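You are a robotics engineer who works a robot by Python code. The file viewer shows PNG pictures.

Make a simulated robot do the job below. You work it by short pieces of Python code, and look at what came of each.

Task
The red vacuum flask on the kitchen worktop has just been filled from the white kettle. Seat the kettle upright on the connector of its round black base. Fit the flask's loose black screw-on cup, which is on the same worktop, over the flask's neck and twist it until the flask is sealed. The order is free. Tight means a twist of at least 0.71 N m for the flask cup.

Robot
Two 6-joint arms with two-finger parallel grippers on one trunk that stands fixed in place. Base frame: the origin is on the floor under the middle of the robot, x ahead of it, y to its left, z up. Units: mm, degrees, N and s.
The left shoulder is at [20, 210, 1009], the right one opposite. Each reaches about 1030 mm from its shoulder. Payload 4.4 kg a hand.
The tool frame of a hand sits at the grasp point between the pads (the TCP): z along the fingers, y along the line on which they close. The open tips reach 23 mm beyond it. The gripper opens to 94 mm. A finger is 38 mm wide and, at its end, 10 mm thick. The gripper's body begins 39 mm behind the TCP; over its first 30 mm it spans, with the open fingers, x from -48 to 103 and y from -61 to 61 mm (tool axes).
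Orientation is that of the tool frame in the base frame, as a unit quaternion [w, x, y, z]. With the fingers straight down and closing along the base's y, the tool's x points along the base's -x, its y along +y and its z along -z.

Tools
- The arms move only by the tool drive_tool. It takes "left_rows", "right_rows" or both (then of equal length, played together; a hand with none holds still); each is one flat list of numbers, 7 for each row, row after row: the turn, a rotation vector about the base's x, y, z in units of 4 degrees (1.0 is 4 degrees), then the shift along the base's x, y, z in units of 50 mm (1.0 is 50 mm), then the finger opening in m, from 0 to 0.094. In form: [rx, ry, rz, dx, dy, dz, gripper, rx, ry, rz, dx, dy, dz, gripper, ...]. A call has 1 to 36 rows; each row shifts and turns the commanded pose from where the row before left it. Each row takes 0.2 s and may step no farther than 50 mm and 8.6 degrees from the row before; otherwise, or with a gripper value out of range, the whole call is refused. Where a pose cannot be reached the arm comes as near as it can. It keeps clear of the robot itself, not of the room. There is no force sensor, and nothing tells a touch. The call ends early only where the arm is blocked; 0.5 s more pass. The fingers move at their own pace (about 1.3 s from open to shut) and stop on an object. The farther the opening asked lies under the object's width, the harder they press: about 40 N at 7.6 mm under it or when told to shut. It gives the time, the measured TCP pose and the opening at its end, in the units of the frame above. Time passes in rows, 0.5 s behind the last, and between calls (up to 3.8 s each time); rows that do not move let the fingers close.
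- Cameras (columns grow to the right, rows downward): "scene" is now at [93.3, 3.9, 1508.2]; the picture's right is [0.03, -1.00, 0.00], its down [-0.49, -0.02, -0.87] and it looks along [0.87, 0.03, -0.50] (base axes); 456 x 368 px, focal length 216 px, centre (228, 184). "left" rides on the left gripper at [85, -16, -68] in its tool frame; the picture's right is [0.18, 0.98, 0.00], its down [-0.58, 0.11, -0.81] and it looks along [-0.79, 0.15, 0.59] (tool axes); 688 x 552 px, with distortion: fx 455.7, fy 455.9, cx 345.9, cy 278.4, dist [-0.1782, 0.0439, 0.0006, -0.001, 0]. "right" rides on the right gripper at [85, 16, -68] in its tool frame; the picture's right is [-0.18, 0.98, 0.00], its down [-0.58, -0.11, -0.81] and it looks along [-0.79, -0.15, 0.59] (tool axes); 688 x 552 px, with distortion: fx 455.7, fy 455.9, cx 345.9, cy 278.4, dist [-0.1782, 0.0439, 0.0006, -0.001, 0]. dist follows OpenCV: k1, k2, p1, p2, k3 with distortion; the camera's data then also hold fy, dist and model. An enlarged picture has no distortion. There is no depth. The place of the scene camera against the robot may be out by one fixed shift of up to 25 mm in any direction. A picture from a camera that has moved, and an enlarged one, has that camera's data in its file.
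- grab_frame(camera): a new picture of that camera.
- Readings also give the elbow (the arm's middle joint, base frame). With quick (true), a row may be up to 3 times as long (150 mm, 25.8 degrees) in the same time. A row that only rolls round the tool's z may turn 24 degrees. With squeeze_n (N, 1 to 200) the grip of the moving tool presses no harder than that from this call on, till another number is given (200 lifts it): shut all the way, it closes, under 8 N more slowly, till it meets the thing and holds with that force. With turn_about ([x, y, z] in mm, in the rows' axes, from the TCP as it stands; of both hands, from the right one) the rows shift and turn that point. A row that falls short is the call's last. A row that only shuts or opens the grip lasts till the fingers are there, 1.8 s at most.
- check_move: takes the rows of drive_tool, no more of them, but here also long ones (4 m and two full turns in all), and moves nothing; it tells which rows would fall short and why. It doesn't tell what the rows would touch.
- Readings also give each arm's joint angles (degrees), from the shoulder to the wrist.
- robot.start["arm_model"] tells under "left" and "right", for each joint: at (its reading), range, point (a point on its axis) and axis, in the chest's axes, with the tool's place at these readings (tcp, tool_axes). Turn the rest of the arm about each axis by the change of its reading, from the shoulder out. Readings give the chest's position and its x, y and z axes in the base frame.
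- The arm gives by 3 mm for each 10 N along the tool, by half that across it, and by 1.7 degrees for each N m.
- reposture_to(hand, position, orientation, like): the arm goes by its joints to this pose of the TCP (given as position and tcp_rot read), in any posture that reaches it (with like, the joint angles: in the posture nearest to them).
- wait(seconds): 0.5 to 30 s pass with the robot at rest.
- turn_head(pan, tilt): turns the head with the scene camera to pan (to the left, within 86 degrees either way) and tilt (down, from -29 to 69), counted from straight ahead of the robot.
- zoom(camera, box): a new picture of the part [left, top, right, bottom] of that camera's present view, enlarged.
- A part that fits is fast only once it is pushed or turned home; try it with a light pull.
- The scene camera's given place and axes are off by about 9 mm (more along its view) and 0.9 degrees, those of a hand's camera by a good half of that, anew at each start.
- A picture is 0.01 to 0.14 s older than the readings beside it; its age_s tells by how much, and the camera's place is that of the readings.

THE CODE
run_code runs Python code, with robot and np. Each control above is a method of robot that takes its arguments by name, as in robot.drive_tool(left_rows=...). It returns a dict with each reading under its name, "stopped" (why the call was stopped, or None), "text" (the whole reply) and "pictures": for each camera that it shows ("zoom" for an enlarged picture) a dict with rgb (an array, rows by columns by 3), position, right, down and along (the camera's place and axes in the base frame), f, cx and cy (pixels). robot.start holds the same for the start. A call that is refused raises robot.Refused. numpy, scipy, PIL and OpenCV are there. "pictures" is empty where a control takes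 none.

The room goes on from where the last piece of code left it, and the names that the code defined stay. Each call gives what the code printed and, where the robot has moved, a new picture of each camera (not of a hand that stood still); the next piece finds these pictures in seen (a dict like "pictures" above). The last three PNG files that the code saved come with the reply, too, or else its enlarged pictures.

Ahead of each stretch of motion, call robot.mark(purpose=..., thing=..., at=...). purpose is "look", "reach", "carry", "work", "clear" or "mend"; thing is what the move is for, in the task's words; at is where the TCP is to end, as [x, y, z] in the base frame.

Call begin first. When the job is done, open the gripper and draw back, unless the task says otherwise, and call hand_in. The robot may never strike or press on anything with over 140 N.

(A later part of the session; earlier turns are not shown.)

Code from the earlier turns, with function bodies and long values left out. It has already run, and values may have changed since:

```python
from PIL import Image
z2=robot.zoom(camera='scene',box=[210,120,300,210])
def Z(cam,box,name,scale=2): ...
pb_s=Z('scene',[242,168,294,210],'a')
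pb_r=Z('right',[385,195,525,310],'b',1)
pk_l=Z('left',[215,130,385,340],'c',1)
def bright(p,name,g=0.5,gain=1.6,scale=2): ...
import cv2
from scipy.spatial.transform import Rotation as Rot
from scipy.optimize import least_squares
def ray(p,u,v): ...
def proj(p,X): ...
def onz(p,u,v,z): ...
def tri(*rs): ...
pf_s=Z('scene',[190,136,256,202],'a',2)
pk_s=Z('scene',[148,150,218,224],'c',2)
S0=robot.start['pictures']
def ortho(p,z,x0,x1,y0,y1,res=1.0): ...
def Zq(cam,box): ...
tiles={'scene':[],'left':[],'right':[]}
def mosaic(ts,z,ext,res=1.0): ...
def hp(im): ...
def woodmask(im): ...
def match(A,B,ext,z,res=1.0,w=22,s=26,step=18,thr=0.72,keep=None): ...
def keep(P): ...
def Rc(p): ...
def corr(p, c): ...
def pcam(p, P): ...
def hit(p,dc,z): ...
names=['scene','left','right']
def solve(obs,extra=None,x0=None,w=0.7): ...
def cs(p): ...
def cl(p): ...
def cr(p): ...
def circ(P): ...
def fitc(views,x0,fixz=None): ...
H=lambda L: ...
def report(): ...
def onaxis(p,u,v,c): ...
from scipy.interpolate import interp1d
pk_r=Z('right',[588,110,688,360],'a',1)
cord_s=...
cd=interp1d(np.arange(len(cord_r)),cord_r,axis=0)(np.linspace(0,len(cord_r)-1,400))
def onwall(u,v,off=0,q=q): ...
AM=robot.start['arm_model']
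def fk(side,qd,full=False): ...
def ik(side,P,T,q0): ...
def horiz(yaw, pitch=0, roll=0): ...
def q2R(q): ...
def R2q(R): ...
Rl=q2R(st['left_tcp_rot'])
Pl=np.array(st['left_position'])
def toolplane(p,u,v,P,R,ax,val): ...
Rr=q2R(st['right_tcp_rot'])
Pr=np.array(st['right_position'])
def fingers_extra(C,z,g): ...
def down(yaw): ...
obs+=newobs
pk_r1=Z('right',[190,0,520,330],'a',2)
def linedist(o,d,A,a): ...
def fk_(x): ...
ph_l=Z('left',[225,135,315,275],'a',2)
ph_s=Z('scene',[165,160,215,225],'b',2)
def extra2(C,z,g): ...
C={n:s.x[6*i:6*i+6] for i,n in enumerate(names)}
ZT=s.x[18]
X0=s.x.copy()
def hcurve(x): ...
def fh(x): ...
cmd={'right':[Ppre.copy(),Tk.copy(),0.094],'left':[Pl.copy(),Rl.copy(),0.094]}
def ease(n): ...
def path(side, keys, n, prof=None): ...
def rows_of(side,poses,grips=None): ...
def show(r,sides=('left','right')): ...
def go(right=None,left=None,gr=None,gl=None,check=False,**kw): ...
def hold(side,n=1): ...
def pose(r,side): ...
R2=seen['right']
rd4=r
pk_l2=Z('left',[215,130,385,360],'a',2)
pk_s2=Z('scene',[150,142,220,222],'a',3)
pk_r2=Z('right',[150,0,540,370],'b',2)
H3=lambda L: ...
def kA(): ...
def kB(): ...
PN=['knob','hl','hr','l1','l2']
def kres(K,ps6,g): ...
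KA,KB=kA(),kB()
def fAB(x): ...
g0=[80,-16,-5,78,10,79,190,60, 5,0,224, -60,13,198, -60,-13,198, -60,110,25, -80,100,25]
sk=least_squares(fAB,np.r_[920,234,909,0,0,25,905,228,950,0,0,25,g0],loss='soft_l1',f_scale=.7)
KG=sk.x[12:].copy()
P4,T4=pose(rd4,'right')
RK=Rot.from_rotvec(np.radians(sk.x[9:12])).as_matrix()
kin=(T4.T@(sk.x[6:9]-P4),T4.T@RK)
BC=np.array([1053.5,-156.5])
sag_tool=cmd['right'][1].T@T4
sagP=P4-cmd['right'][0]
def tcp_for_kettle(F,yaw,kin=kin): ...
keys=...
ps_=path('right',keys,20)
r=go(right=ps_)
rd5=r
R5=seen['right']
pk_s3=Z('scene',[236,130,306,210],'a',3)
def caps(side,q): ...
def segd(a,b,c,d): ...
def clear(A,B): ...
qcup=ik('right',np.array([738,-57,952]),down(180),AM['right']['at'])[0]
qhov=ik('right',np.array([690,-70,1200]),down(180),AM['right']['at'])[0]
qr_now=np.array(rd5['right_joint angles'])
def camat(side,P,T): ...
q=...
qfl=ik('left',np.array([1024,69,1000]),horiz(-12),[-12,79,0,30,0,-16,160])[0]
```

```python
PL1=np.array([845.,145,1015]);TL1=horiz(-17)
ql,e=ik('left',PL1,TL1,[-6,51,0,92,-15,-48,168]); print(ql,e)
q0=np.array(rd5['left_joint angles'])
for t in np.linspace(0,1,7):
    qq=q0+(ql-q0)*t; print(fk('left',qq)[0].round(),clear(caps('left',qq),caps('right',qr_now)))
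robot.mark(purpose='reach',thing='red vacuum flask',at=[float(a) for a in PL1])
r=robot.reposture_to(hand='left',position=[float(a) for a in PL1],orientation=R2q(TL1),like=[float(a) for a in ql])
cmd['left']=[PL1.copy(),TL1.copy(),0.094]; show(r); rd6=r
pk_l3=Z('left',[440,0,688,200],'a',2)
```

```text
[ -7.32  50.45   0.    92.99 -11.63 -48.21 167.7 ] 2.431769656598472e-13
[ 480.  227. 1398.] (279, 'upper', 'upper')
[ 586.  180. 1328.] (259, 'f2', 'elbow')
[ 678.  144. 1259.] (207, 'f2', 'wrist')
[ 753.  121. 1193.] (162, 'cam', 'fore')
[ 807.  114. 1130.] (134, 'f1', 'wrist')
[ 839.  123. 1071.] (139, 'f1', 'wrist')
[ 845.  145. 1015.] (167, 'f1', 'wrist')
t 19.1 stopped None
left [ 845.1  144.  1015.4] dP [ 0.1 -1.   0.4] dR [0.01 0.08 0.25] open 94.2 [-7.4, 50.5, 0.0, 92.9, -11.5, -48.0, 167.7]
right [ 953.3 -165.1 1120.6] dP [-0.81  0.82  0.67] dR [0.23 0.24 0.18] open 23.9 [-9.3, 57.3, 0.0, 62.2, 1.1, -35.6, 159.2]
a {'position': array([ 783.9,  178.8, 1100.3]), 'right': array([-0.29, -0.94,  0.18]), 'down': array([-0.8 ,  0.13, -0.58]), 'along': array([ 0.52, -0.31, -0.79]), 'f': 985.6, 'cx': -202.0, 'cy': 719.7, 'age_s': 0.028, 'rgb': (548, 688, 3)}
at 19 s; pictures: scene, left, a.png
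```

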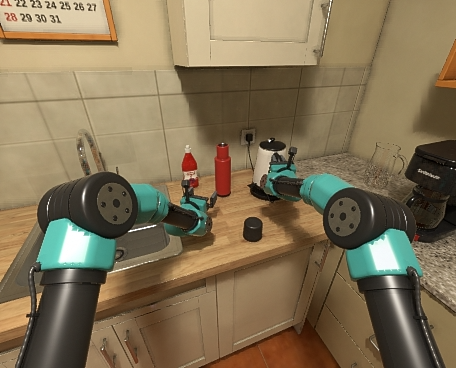

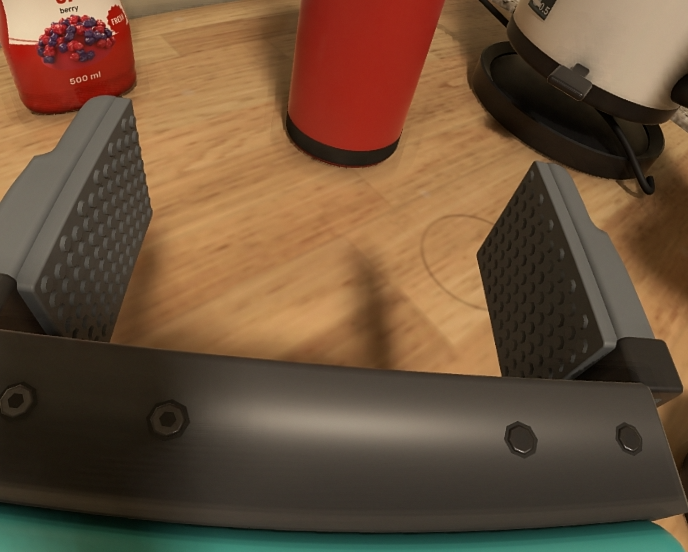

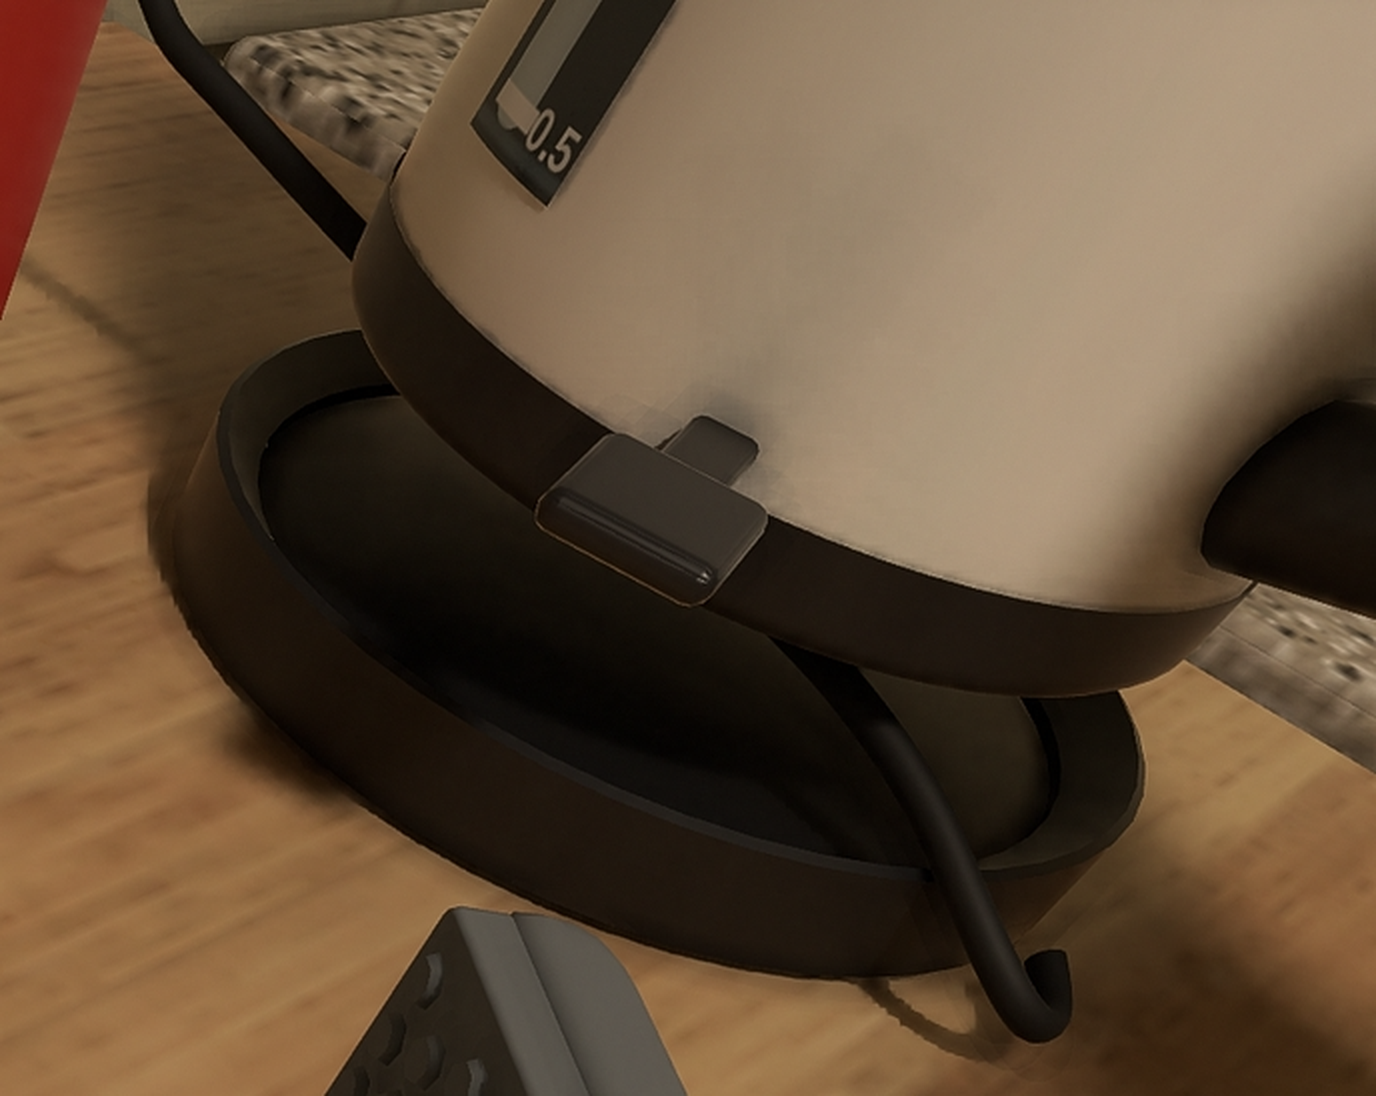

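```python
L6=seen['left']
t6=[Zq('left',b) for b in [[120,0,320,160],[130,120,380,340],[300,130,530,370],[380,0,540,160]]]
Ma=mosaic([cl(t) for t in t6],ZT,(700,1250,-200,350)); ext3=(700,1250,-200,350)
newobs=[]
for k in ['scene','left','right']:
    Mb=mosaic([corr(t,C[k]) for t in tiles[k]],ZT,ext3)
    m=match(Ma,Mb,ext3,ZT,w=14,s=10,step=12,thr=.7)
    if len(m):
        Pa=np.array([x[0] for x in m]);Pb=np.array([x[1] for x in m]); print(k,len(m),np.median(Pb-Pa,0),(Pb-Pa).std(0))
        newobs.append(('left',L6,pcam(cl(L6),Pa),k,S0[k],pcam(corr(S0[k],C[k]),Pb)))
obs+=newobs
s,sd=solve(obs,extra2,X0,w=1.0)
print(s.x[:18].reshape(3,6),s.x[18:],sd[18],np.median(abs(s.fun[:-79])),abs(s.fun[-61:]).max())
C={n:s.x[6*i:6*i+6] for i,n in enumerate(names)}; ZT=s.x[18]; X0=s.x.copy()
report()
bt_l=H([(340,331),(270,357),(222,405),(222,470),(260,545),(340,640),(460,722),(600,790),(760,851),(880,876),(1040,872),(1110,843),(1143,780),(1132,715)])
bf_l=H([(178,600),(215,670),(290,752),(400,832),(620,933),(740,964),(850,978),(940,974)])
bi_l=H([(380,396),(310,412),(268,448),(260,490),(1030,705),(1052,770),(1040,820),(1000,850)])
print('top',fitc([(cl(pk_l3),bt_l),(cs(pb_s),H([(143,335),(200,245),(290,208),(420,196),(560,217),(700,275),(782,380),(740,467),(640,511),(520,523),(400,512),(280,480),(180,415)]))],[1053,-156,90,930]))
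print('top l',fitc([(cl(pk_l3),bt_l)],[1053,-156,90,930],930))
print('foot l',fitc([(cl(pk_l3),bf_l)],[1053,-156,90,ZT],ZT))
print('floor l',fitc([(cl(pk_l3),bi_l),(cs(pb_s),H([(180,350),(215,295),(280,256),(420,237),(560,260),(670,309),(738,400)]))],[1053,-156,78,922]))
KCv=dict(body=[(cl(pk_l3),H([(480,15),(440,90),(408,150)])),(cs(pk_s3),H3([(521,240),(500,330),(432,660),(890,270),(890,390)])),(cr(R5),[(186,115),(203,180),(217,225),(494,90),(502,200),(509,310)])],
  band=[(cl(pk_l3),H([(393,200),(420,265),(490,342),(590,415),(800,526),(900,565),(1000,595),(1100,610),(1200,606)]))],
  foot=[(cl(pk_l3),H([(356,310),(390,380),(450,445),(520,500),(760,633),(860,667),(960,689),(1060,696),(1140,684)])),(cs(pk_s3),H3([(470,782),(520,812),(565,828)]))],
  top=[(cs(pk_s3),H3([(524,225),(570,263),(660,290),(840,283),(880,260)])),(cr(R5),[(188,102),(225,114),(260,117),(400,91),(450,68),(480,49)])],
  pts=dict(knob=[(cs(pk_s3),H3([(705,125)])[0])],hl=[(cs(pk_s3),H3([(712,281)])[0]),(cr(R5),(260,103))],hr=[(cs(pk_s3),H3([(803,277)])[0]),(cr(R5),(359,87))],
     l1=[(cs(pk_s3),H3([(354,767)])[0])],l2=[(cs(pk_s3),H3([(400,801)])[0])]))
sc_=least_squares(lambda x:kres(KCv,x,KG),[1055,-156,959,0,0,6],loss='soft_l1',f_scale=.7); print('kettle',sc_.x,np.abs(sc_.fun).mean(),np.abs(sc_.fun).max())
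P5,T5=pose(rd6,'right'); print('predicted',P5+T5@kin[0],np.degrees(Rot.from_matrix(T5@kin[1]).as_rotvec()))
cord3=np.array([min([tri(ray(cs(pb_s),u,v),ray(cr(pb_r),*q)) for q in cd],key=lambda t:t[1][0])[0] for u,v in cord_s[:-1]])
im=cv2.resize(pk_l3['rgb'],None,fx=2,fy=2); im=(255*(im/255.)**.6).astype(np.uint8)
for u,v in proj(cl(pk_l3),cord3): cv2.circle(im,(int(2*u),int(2*v)),4,(0,255,0),-1)
Image.fromarray(im).save('a.png'); print(cord3)
```

```text
scene 127 [3.8  0.76 0.  ] [0.43 0.87 0.  ]
left 63 [3.84 0.55 0.  ] [0.37 0.56 0.  ]
right 48 [3.2 1.  0. ] [0.61 1.55 0.  ]
[[ -0.6    0.08  -0.1  -12.46  -1.33  31.99]
 [  0.34   0.09  -0.22   3.22   2.4    8.68]
 [ -0.08   0.14  -0.79   4.33  -3.62  -6.99]] [910.75  17.97  21.68  47.41  25.46 -48.34  21.38  39.    47.09  23.74] 0.16331207495379257 0.3515080161061649 3.7955150576742276
ZT 910.7549803717794
base top (array([1053.3, -155.3,   89.8,  931.1]), array([-1. , -0.8, -0.1, -0.4, -1.5, -0.3,  1.6,  2.4,  1.7,  0.1, -0.6,  0.7,  0. ,  0. , -0.9, -0.9, -0.1, -0.4, -0.8, -1.1,  0.7,  2.6,  1.7,  0.3, -1. ,
       -1.8,  0. ]))
base foot (array([1053.9, -155.4,   90.3,  910.8]), array([-0.7,  0.1,  1.1, -0.2, -0.3, -0.2,  1.1,  0.2, -0.9, -0.9,  0.8, -0. , -0.1,  0. ]))
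base floor (array([1049. , -154.9,   78.4,  927. ]), array([-0.6, -1.5, -0.4, -0. , -1.3, -0.8,  1.5,  0.4, -0.4, -1. ,  1. ,  1.3,  2.5,  0.1, -0.7,  0. ]))
cup foot (array([737.1, -57.8,  37.6, 910.8]), array([-0.6, -0.5, -0.2,  0.1, -0. , -0.2,  0. , -0.3, -0.1, -0.1, -0.3,  1. ,  0.5,  0.1,  0.1,  0.1,  0.4,  0. ,  0. ]))
cup top (array([736.8, -57.7,  33.6, 971.6]), array([ 0.1, -0.1,  0.9, -0.3, -0.5,  0.4, -0. , -0.2, -0.1,  0.2, -0.3,  0.2, -0.2, -0. ,  0.1,  0. ]))
flask foot (array([1026.2,   68. ,   37.6,  910.8]), array([-0.1, -0.9, -0.2, -0.2, -0.7,  0.9, -0.2,  0.6,  0.5,  0.3,  0. ]))
kettle foot (array([916.9, 233.8,  78.4, 910.8]), array([ 1.8, -0.7, -1.5, -1.1,  0.5,  0.1, -0.8,  1.6,  0.6, -0.4,  0.8, -0.9,  0. ]))
knob (array([ 925.5,  235.3, 1132.6]), [1.3, 1.3])
lever (array([818. , 315.7, 935.7]), [0.6, 0.6]) (array([803.2, 295.9, 935.4]), [0.0, 0.0])
hinge (array([ 865.8,  192.1, 1108.5]), [0.1, 0.1]) (array([ 856.6,  218.1, 1107.1]), [0.6, 0.6])
bottle (array([1093.6,  239.8, 1108.6]), [0.4, 0.4])
cord (array([ 953. , -175. ,  923.1]), [0.9, 0.9]) (array([ 963.6, -147.3,  931.9]), [0.4, 0.4])
top (array([1052.8, -155.9,   89.7,  931.8]), array([ 2.4,  0.9,  1.2,  0.5, -0. ,  1.5, -0.3, -2.6, -2. , -2.1, -2.1, -1. ,  0.1,  1.6, -0.3, -0.7, -0.5, -1.2, -2.7, -1.5,  0.9,  2.2,  2. ,  0.8,  0.3,
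        1.7,  1. ,  0. ]))
top l (array([1058. , -160.6,   91.5,  930. ]), array([-0.1, -1.1, -0.1, -0.1,  0.1,  2.2,  0.8, -1.1, -0.4, -0.6, -0.9, -0.2,  0.2,  1.2,  0. ]))
foot l (array([1056. , -155.8,   90.6,  910.8]), array([-0.7,  0.2,  0.8,  0.5, -0.5, -0.9, -0.3,  0.8,  0. ]))
floor l (array([1052.4, -155.6,   78.3,  924.2]), array([ 2. ,  2.1,  1.4,  0.2,  1.9,  0.8, -0.4, -1.9, -0.1, -1.8, -0.8, -1.4, -2.5, -1.1,  1.4,  0. ]))
kettle [1054.39 -155.68  959.48    0.13   -0.46    5.66] 0.5970498597916234 2.197857129309438
predicted [1054.43 -154.23  960.12] [ 0.32 -0.44  6.02]
[[ 947.9 -165.9  915. ]
 [ 944.5 -152.5  925.8]
 [ 961.8 -147.6  932.9]
 [ 985.1 -143.8  933.6]
 [1005.7 -139.3  936.3]
 [1023.2 -133.9  943.2]
 [1043.2 -126.   947.2]
 [1065.8 -119.4  952.1]
 [1091.7 -112.7  959. ]
 [1115.1 -105.6  965.9]
 [1143.1  -95.6  970.4]]
at 19 s; pictures: a.png
```

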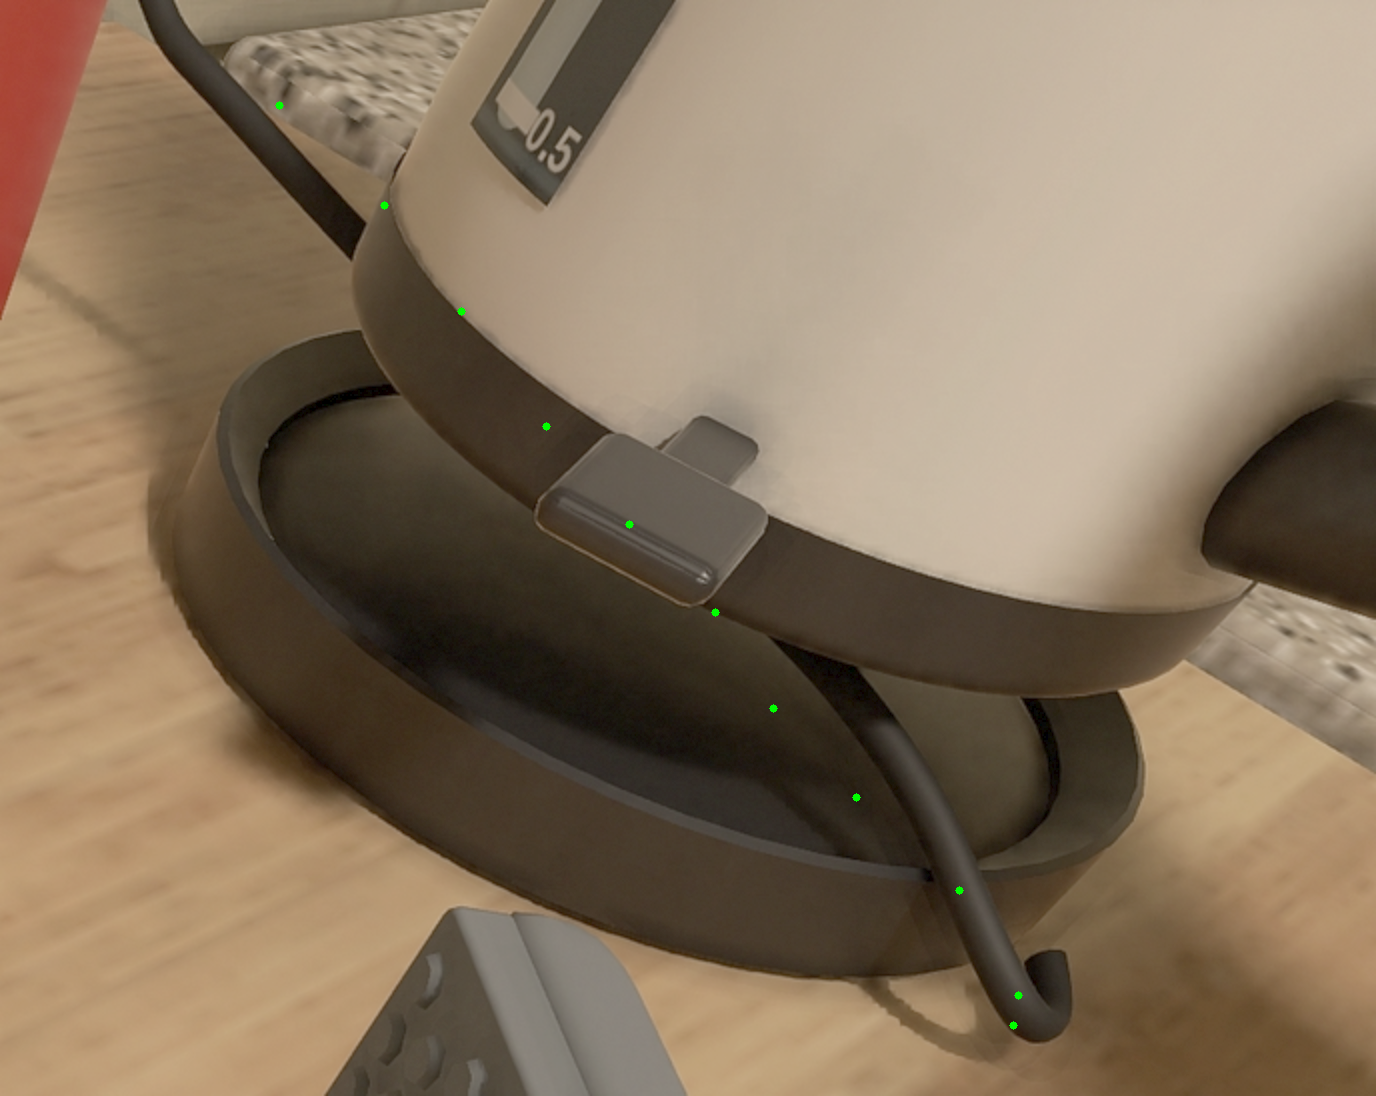

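```python
pb_s2=Z('scene',[242,168,294,210],'a'); 
a=np.concatenate([pb_s['rgb'],pb_s2['rgb']],1); a=(255*np.clip((a/255.)**.55*1.2,0,1)).astype(np.uint8)
Image.fromarray(a).resize((1600,646),Image.LANCZOS).save('a.png')
pf_s2=Z('scene',[190,136,256,202],'b',2)
pw0=z2['pictures']['zoom']; pw1=Zq('scene',[210,120,300,210])
a=np.concatenate([pw0['rgb'],pw1['rgb']],1); a=(255*np.clip((a/255.)**.55*1.2,0,1)).astype(np.uint8)
Image.fromarray(a).resize((1600,646),Image.LANCZOS).save('c.png')
```

```text
a {'position': array([  93.7,    3.8, 1508.1]), 'right': array([ 0.03, -1.  , -0.  ]), 'down': array([-0.5 , -0.02, -0.87]), 'along': array([ 0.87,  0.03, -0.5 ]), 'f': 1893.0, 'cx': -122.5, 'cy': 140.2, 'age_s': 0.045, 'rgb': (368, 456, 3)}
b {'position': array([  93.7,    3.8, 1508.1]), 'right': array([ 0.03, -1.  , -0.  ]), 'down': array([-0.5 , -0.02, -0.87]), 'along': array([ 0.87,  0.03, -0.5 ]), 'f': 1204.6, 'cx': 255.9, 'cy': 267.6, 'age_s': 0.045, 'rgb': (368, 456, 3)}
at 19 s; pictures: a.png, b.png, c.png
```

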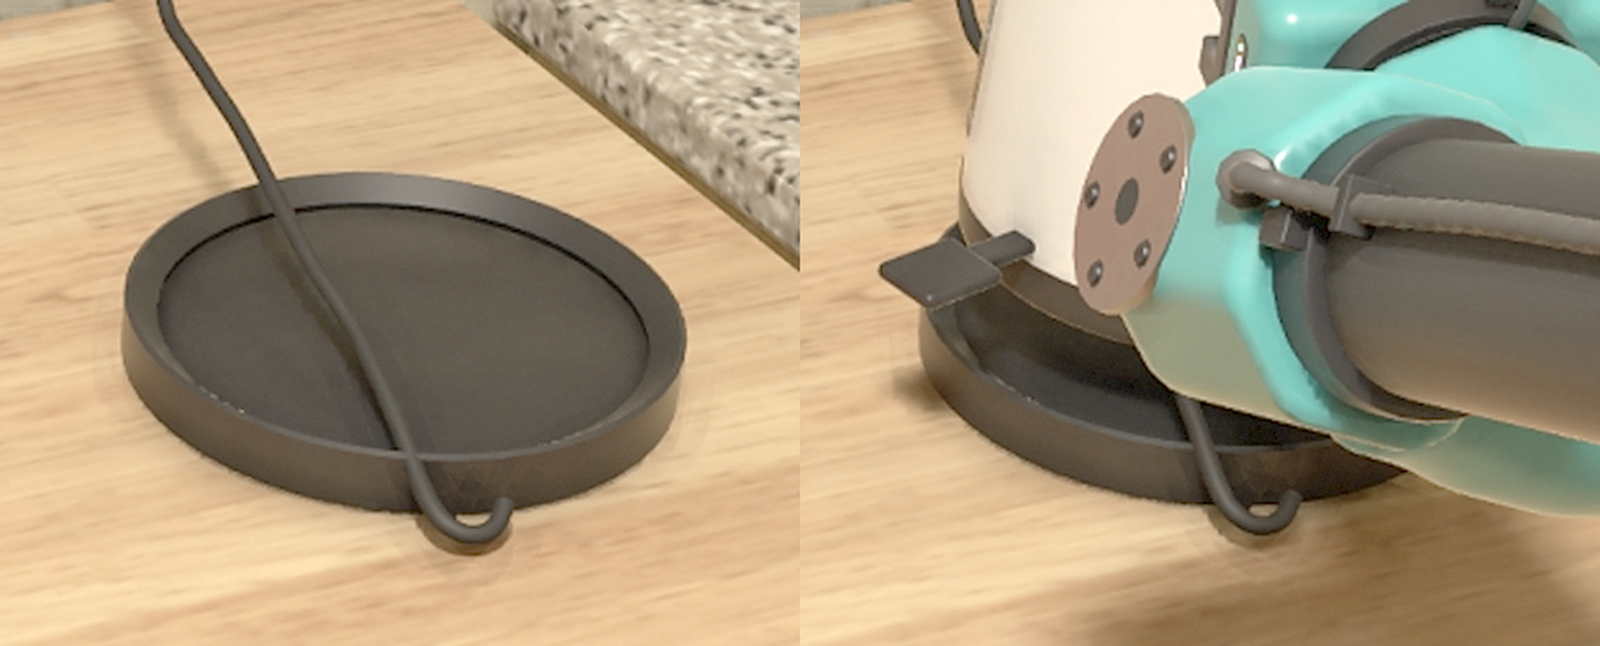

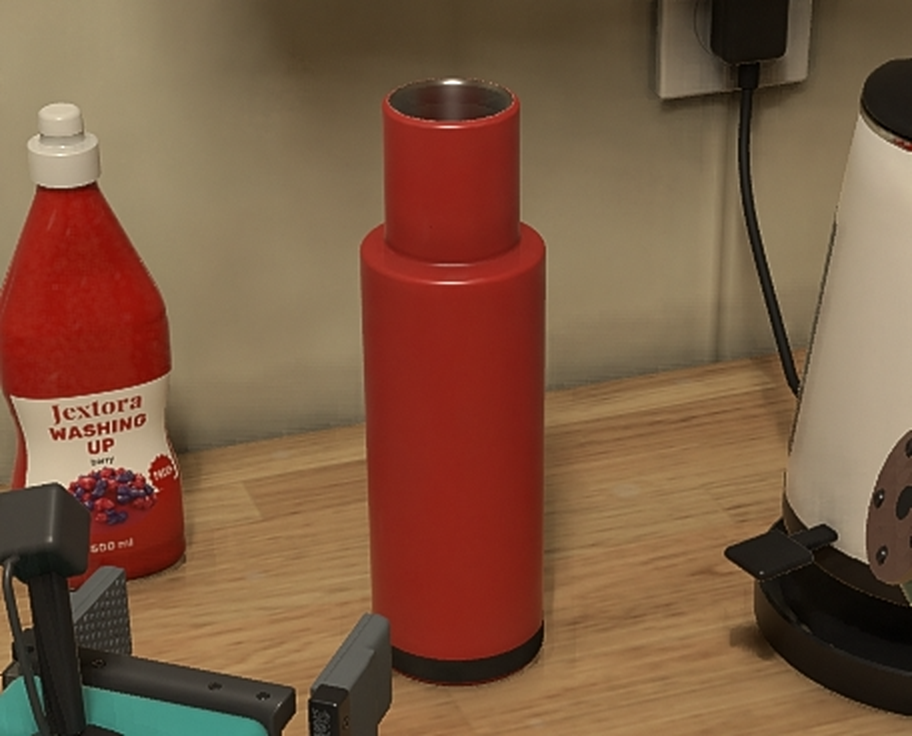

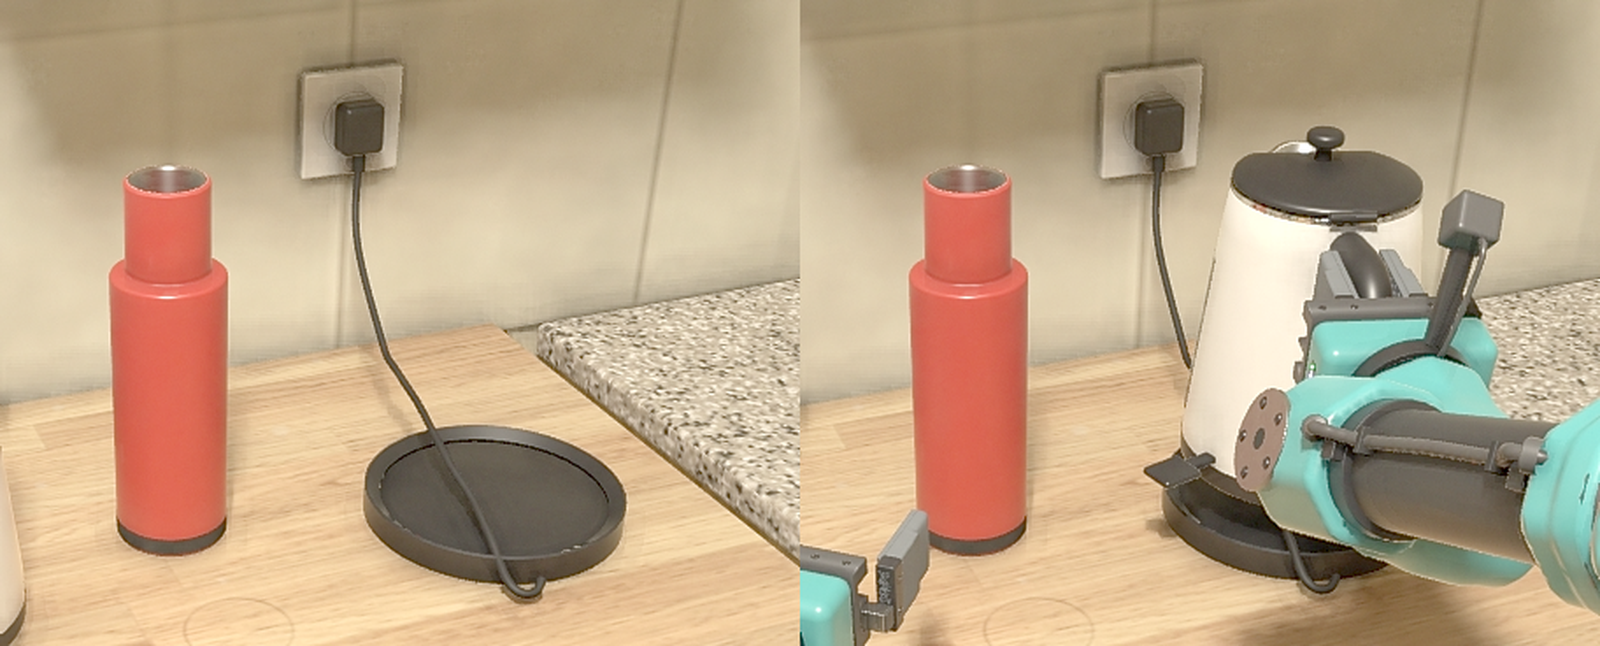

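```python
cl_pts=np.array(H([(1050,960),(1053,1000),(1038,1025),(1010,1000),(985,940),(960,880),(930,820),(895,760),(860,712),(810,660),(380,260),(340,222),(280,160),(220,98),(170,40),(155,5)]))
def dense(P,n=400): return interp1d(np.arange(len(P)),np.array(P,float),axis=0)(np.linspace(0,len(P)-1,n))
k=456/800
fs=[((u-800)*k,v*k) for u,v in [(1293,495),(1287,517),(1265,526),(1235,513),(1215,480),(1201,447),(1193,420),(1187,400)]]
for u,v in fs:
    print(min([tri(ray(cs(pb_s2),u,v),ray(cl(pk_l3),*q)) for q in dense(cl_pts[:10])],key=lambda t:t[1][0]))
pcl=Z('left',[400,0,560,110],'a',1)
print('rear')
for u,v in H([(797,390),(788,365),(775,320),(758,260),(745,190),(748,95)]):
    print(min([tri(ray(cs(pf_s2),u,v),ray(cl(pk_l3),*q)) for q in dense(cl_pts[10:])],key=lambda t:t[1][0]))
print('plug',onwall(748/2,88/2,18,cs(pf_s2)))
cr0=S0['right']
for u,v in H([(860,480),(830,430),(795,380),(775,320),(758,260)]):
    print('start',min([tri(ray(cs(pf_s),u,v),ray(cr(pk_r),*q)) for q in dense([(118,370),(135,405),(153,437),(162,470),(170,505),(177,535)])],key=lambda t:t[1][0]))
pz=Z('left',[580,95,680,205],'b',2); bright(pz,'b',.55,1.2,2)
```

```text
(array([ 965.5, -174.3,  916.4]), [0.0, 0.0])
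(array([ 948. , -169.5,  920.3]), [0.0, 0.0])
(array([ 943.5, -162.3,  920.1]), [0.0, 0.0])
(array([ 939.3, -152. ,  927.5]), [0.0, 0.0])
(array([ 952.3, -147.5,  930.3]), [0.0, 0.0])
(array([ 961.5, -144. ,  935.9]), [0.0, 0.0])
(array([ 970.8, -142.4,  939.6]), [0.0, 0.0])
(array([ 978.4, -141.3,  941.9]), [0.0, 0.0])
a {'position': array([ 783.9,  178.8, 1100.3]), 'right': array([-0.29, -0.94,  0.18]), 'down': array([-0.8 ,  0.13, -0.58]), 'along': array([ 0.52, -0.31, -0.79]), 'f': 1690.3, 'cx': -206.9, 'cy': 1176.3, 'age_s': 0.028, 'rgb': (548, 688, 3)}
rear
(array([1164.8,  -89.2,  967.8]), [0.0, 0.0])
(array([1180.3,  -85.8,  972.9]), [0.6, 0.6])
(array([1183. ,  -81.6,  983.4]), [12.0, 12.0])
(array([1182.3,  -74.7,  999. ]), [27.0, 27.0])
(array([1180.3,  -68.2, 1017.4]), [43.9, 43.9])
(array([1182.7,  -66.8, 1040.1]), [65.9, 65.9])
plug [1264.37  -65.2  1083.74]
start (array([1099. , -114.3,  955.3]), [0.0, 0.0])
start (array([1129.8, -102.4,  964.9]), [0.1, 0.1])
start (array([1165.4,  -87.9,  973.1]), [0.1, 0.1])
start (array([1200.6,  -79.7,  988.3]), [0.1, 0.1])
start (array([1237. ,  -72.5, 1004.2]), [0.0, 0.0])
b {'position': array([ 783.9,  178.8, 1100.3]), 'right': array([-0.29, -0.94,  0.18]), 'down': array([-0.8 ,  0.13, -0.58]), 'along': array([ 0.52, -0.31, -0.79]), 'f': 1873.9, 'cx': -955.7, 'cy': 867.1, 'age_s': 0.028, 'rgb': (548, 688, 3)}
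at 19 s; pictures: a.png, b.png
```

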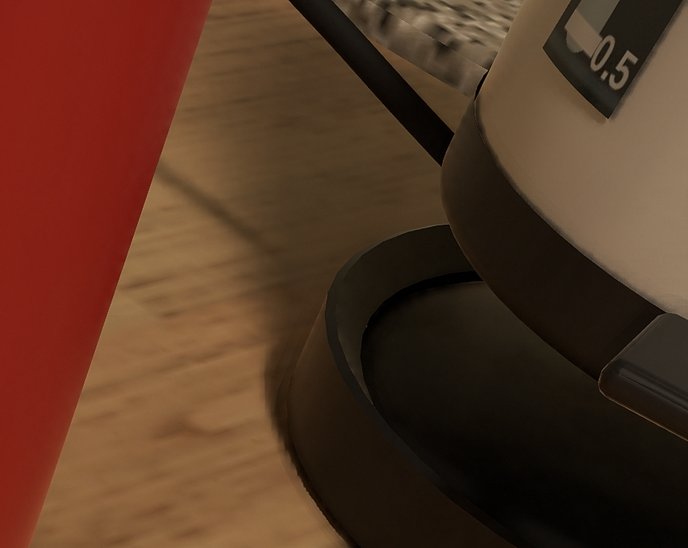

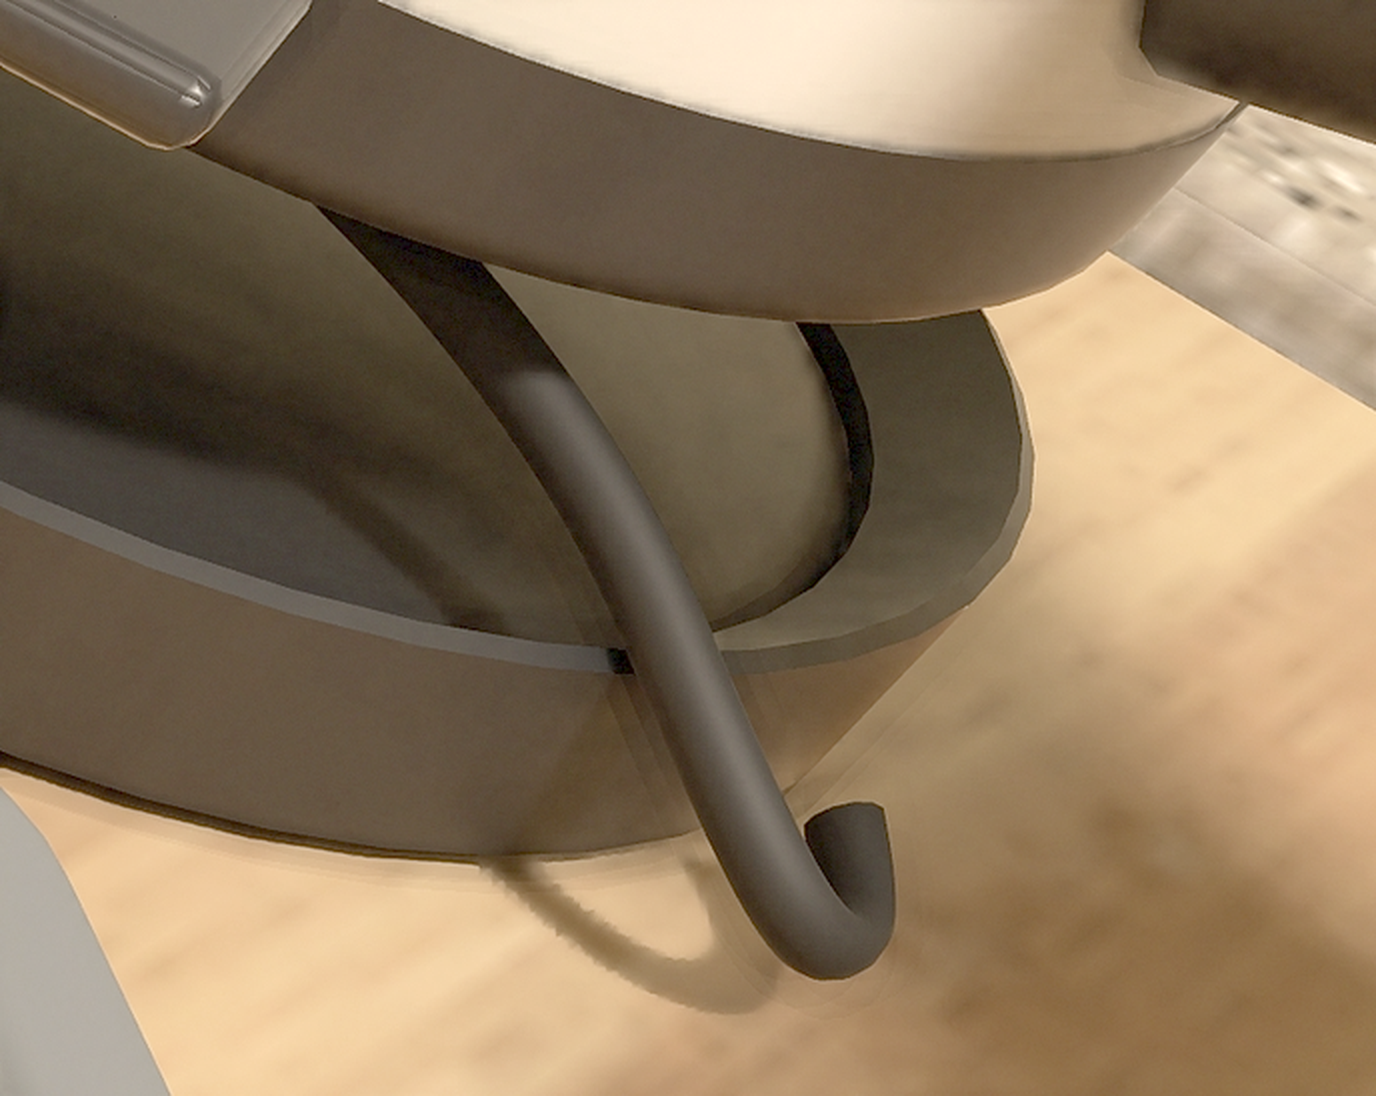

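```python
pbl=Z('left',[455,25,675,200],'a',2); bright(pbl,'a',.5,1.3,2)
pbs=Z('scene',[243,178,283,210],'b',3); bright(pbs,'b',.5,1.3,3)
```

```text
a {'position': array([ 783.9,  178.8, 1100.3]), 'right': array([-0.29, -0.94,  0.18]), 'down': array([-0.8 ,  0.13, -0.58]), 'along': array([ 0.52, -0.31, -0.79]), 'f': 1133.2, 'cx': -276.0, 'cy': 743.6, 'age_s': 0.028, 'rgb': (548, 688, 3)}
b {'position': array([  93.7,    3.8, 1508.1]), 'right': array([ 0.03, -1.  , -0.  ]), 'down': array([-0.5 , -0.02, -0.87]), 'along': array([ 0.87,  0.03, -0.5 ]), 'f': 2463.0, 'cx': -171.0, 'cy': 70.0, 'age_s': 0.045, 'rgb': (368, 456, 3)}
at 19 s; pictures: a.png, b.png
```

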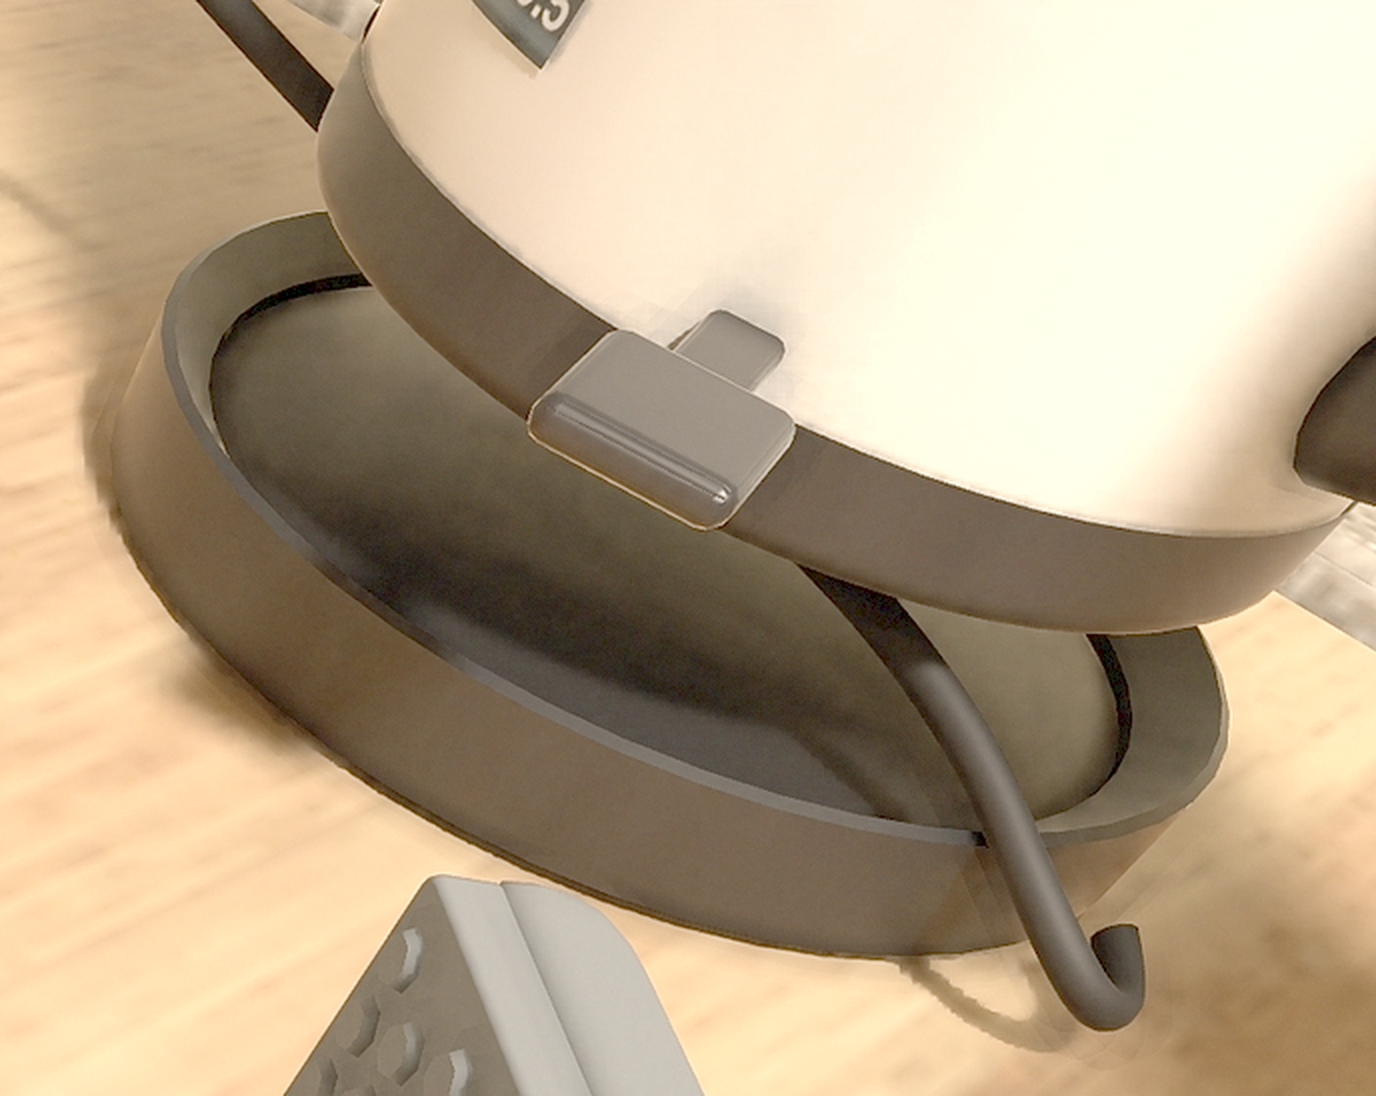

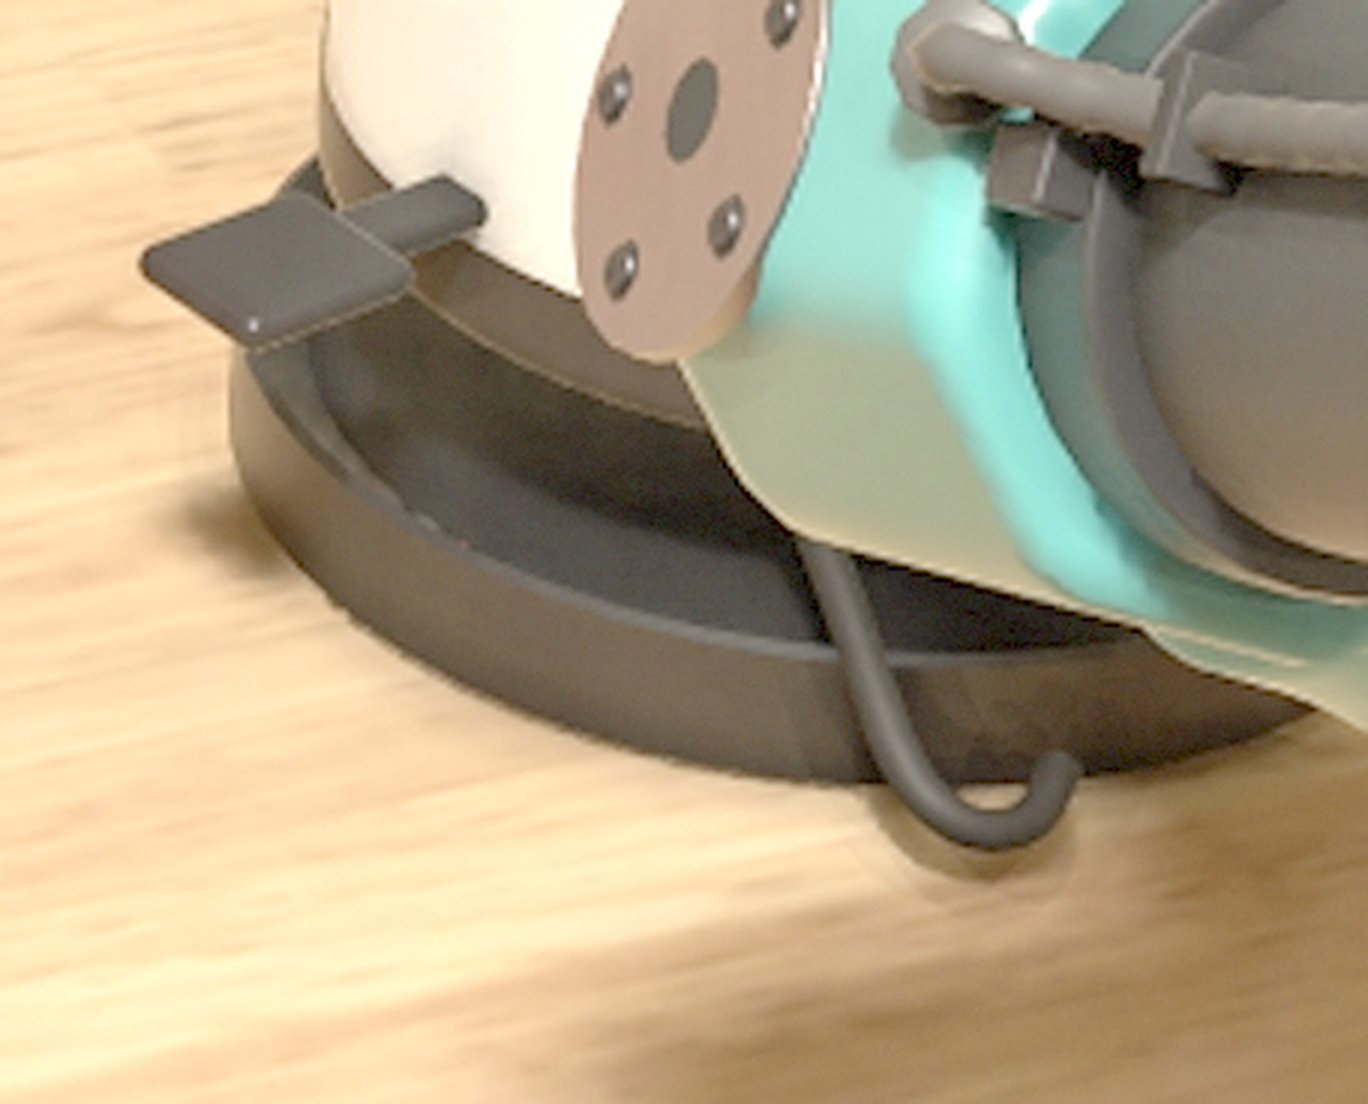

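```python
def cres(p,pts,c,z,rad):
    r=[]
    for u,v in pts:
        o,d=ray(p,u,v);P=o+d*(z-o[2])/d[2]; e=np.r_[P[:2]-c,0]; n=np.linalg.norm(e)
        nn=np.cross(np.cross([0,0,1],e/n),d); nn/=np.linalg.norm(nn); r.append((n-rad)*abs(nn@e/n))
    return r
top_l=H([(322,212),(250,226),(190,265),(163,320),(168,385),(215,462),(300,552),(400,628),(500,692),(620,749),(760,804),(880,832),(960,843),(1090,840),(1160,820),(1215,770),(1227,715),(1205,645)])
foot_l=H([(118,520),(150,585),(215,660),(300,735),(400,803),(520,868),(650,918),(770,949),(880,958),(990,951)])
flo_l=H([(360,287),(290,293),(235,325),(1100,665),(1117,720),(1108,775)])
top_s=H3([(300,170),(250,365),(300,440),(400,520),(520,585),(660,633),(800,660),(950,665),(1080,655)])
foot_s=H3([(240,480),(300,570),(400,655),(520,716),(680,765),(820,783),(1130,766),(1250,735)])
def fb(x):
    c=x[:2]
    return np.r_[cres(cl(pbl),top_l,c,x[3],x[2]),cres(cl(pbl),foot_l,c,x[4],x[2]),cres(cl(pbl),flo_l,c,x[5],x[6]),cres(cs(pbs),top_s,c,x[3],x[2]),cres(cs(pbs),foot_s,c,x[4],x[2])]
sb=least_squares(fb,[1056,-155,90,931,910,922,79]); print(sb.x,np.round(sb.fun,1))
BG=sb.x.copy()
def fb0(x):
    c=x[:2]
    return np.r_[cres(cs(pb_s),H([(143,335),(200,245),(290,208),(420,196),(560,217),(700,275),(782,380),(740,467),(640,511),(520,523),(400,512),(280,480),(180,415)]),c,BG[3],BG[2]),cres(cs(pb_s),H([(150,440),(220,512),(330,563),(440,582),(600,576),(700,541),(765,480)]),c,BG[4],BG[2])]
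print('start',least_squares(fb0,[1053,-156]).x)
```

```text
[1053.33 -154.47   89.36  933.07  912.05  924.51   79.24] [-0.3 -0.1 -0.3  0.1  0.8  0.2  0.1 -0.1  0.2 -0.   0.4  0.1  0.1  0.2  0.5  0.7  0.7  0.4  0.5  0.7  0.4  0.4  0.4  0.6  0.6  0.6  0.   0.2 -0.4  0.5 -0.2
  0.   0.1  0.  -0.6 -0.2 -0.4 -0.7 -0.2  0.2  0.3 -0.4 -0.8 -0.3 -0.7 -0.2 -0.1 -0.2 -0.8 -1.5 -1.1]
start [1049.62 -155.59]
at 19 s; pictures: none, as the robot has not moved
```

```python
RKc=Rot.from_rotvec(np.radians(sc_.x[3:])).as_matrix(); Fc=sc_.x[:3]
# kettle relative to the COMMANDED pose, as seen by the cameras
Pc,Tc,_=cmd['right']; kc=(Tc.T@(Fc-Pc),Tc.T@RKc)
def kpose(F,yaw=6,roll=0,pitch=0):
    RKw=(Rot.from_euler('z',yaw,degrees=True)*Rot.from_euler('x',-roll,degrees=True)*Rot.from_euler('y',pitch,degrees=True)).as_matrix()
    T=RKw@kc[1].T; return np.array(F,float)-T@kc[0],T
keys=[kpose((1047,-180,967),6,.5),kpose((1046,-213,961),6,1.5),kpose((1050,-220,937.5),6,2.5)]
ps_=path('right',keys,10)
go(right=ps_,check=True)
robot.mark(purpose='carry',thing='white kettle',at=[float(a) for a in ps_[-1][0]])
r=go(right=ps_); rd7=r
pbl=Z('left',[440,0,688,200],'a',2); bright(pbl,'a',.55,1.2,2)
pbs=Z('scene',[238,166,298,214],'b',3); bright(pbs,'b',.55,1.2,3)
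```

```text
every row is in reach
t 21.4 stopped None
right [ 948.8 -223.  1098. ] dP [-1.52  0.4  -0.62] dR [ 0.42 -0.01  0.15] open 23.9 [-4.5, 56.2, 0.0, 65.9, -7.7, -38.1, 164.3]
a {'position': array([ 784.1,  178.8, 1100.8]), 'right': array([-0.29, -0.94,  0.18]), 'down': array([-0.8 ,  0.13, -0.58]), 'along': array([ 0.52, -0.31, -0.79]), 'f': 985.6, 'cx': -202.0, 'cy': 719.7, 'age_s': 0.042, 'rgb': (548, 688, 3)}
b {'position': array([  93.7,    3.8, 1508.1]), 'right': array([ 0.03, -1.  , -0.  ]), 'down': array([-0.5 , -0.02, -0.87]), 'along': array([ 0.87,  0.03, -0.5 ]), 'f': 1642.0, 'cx': -76.0, 'cy': 138.4, 'age_s': 0.026, 'rgb': (368, 456, 3)}
at 21 s; pictures: scene, right, left, a.png, b.png
```

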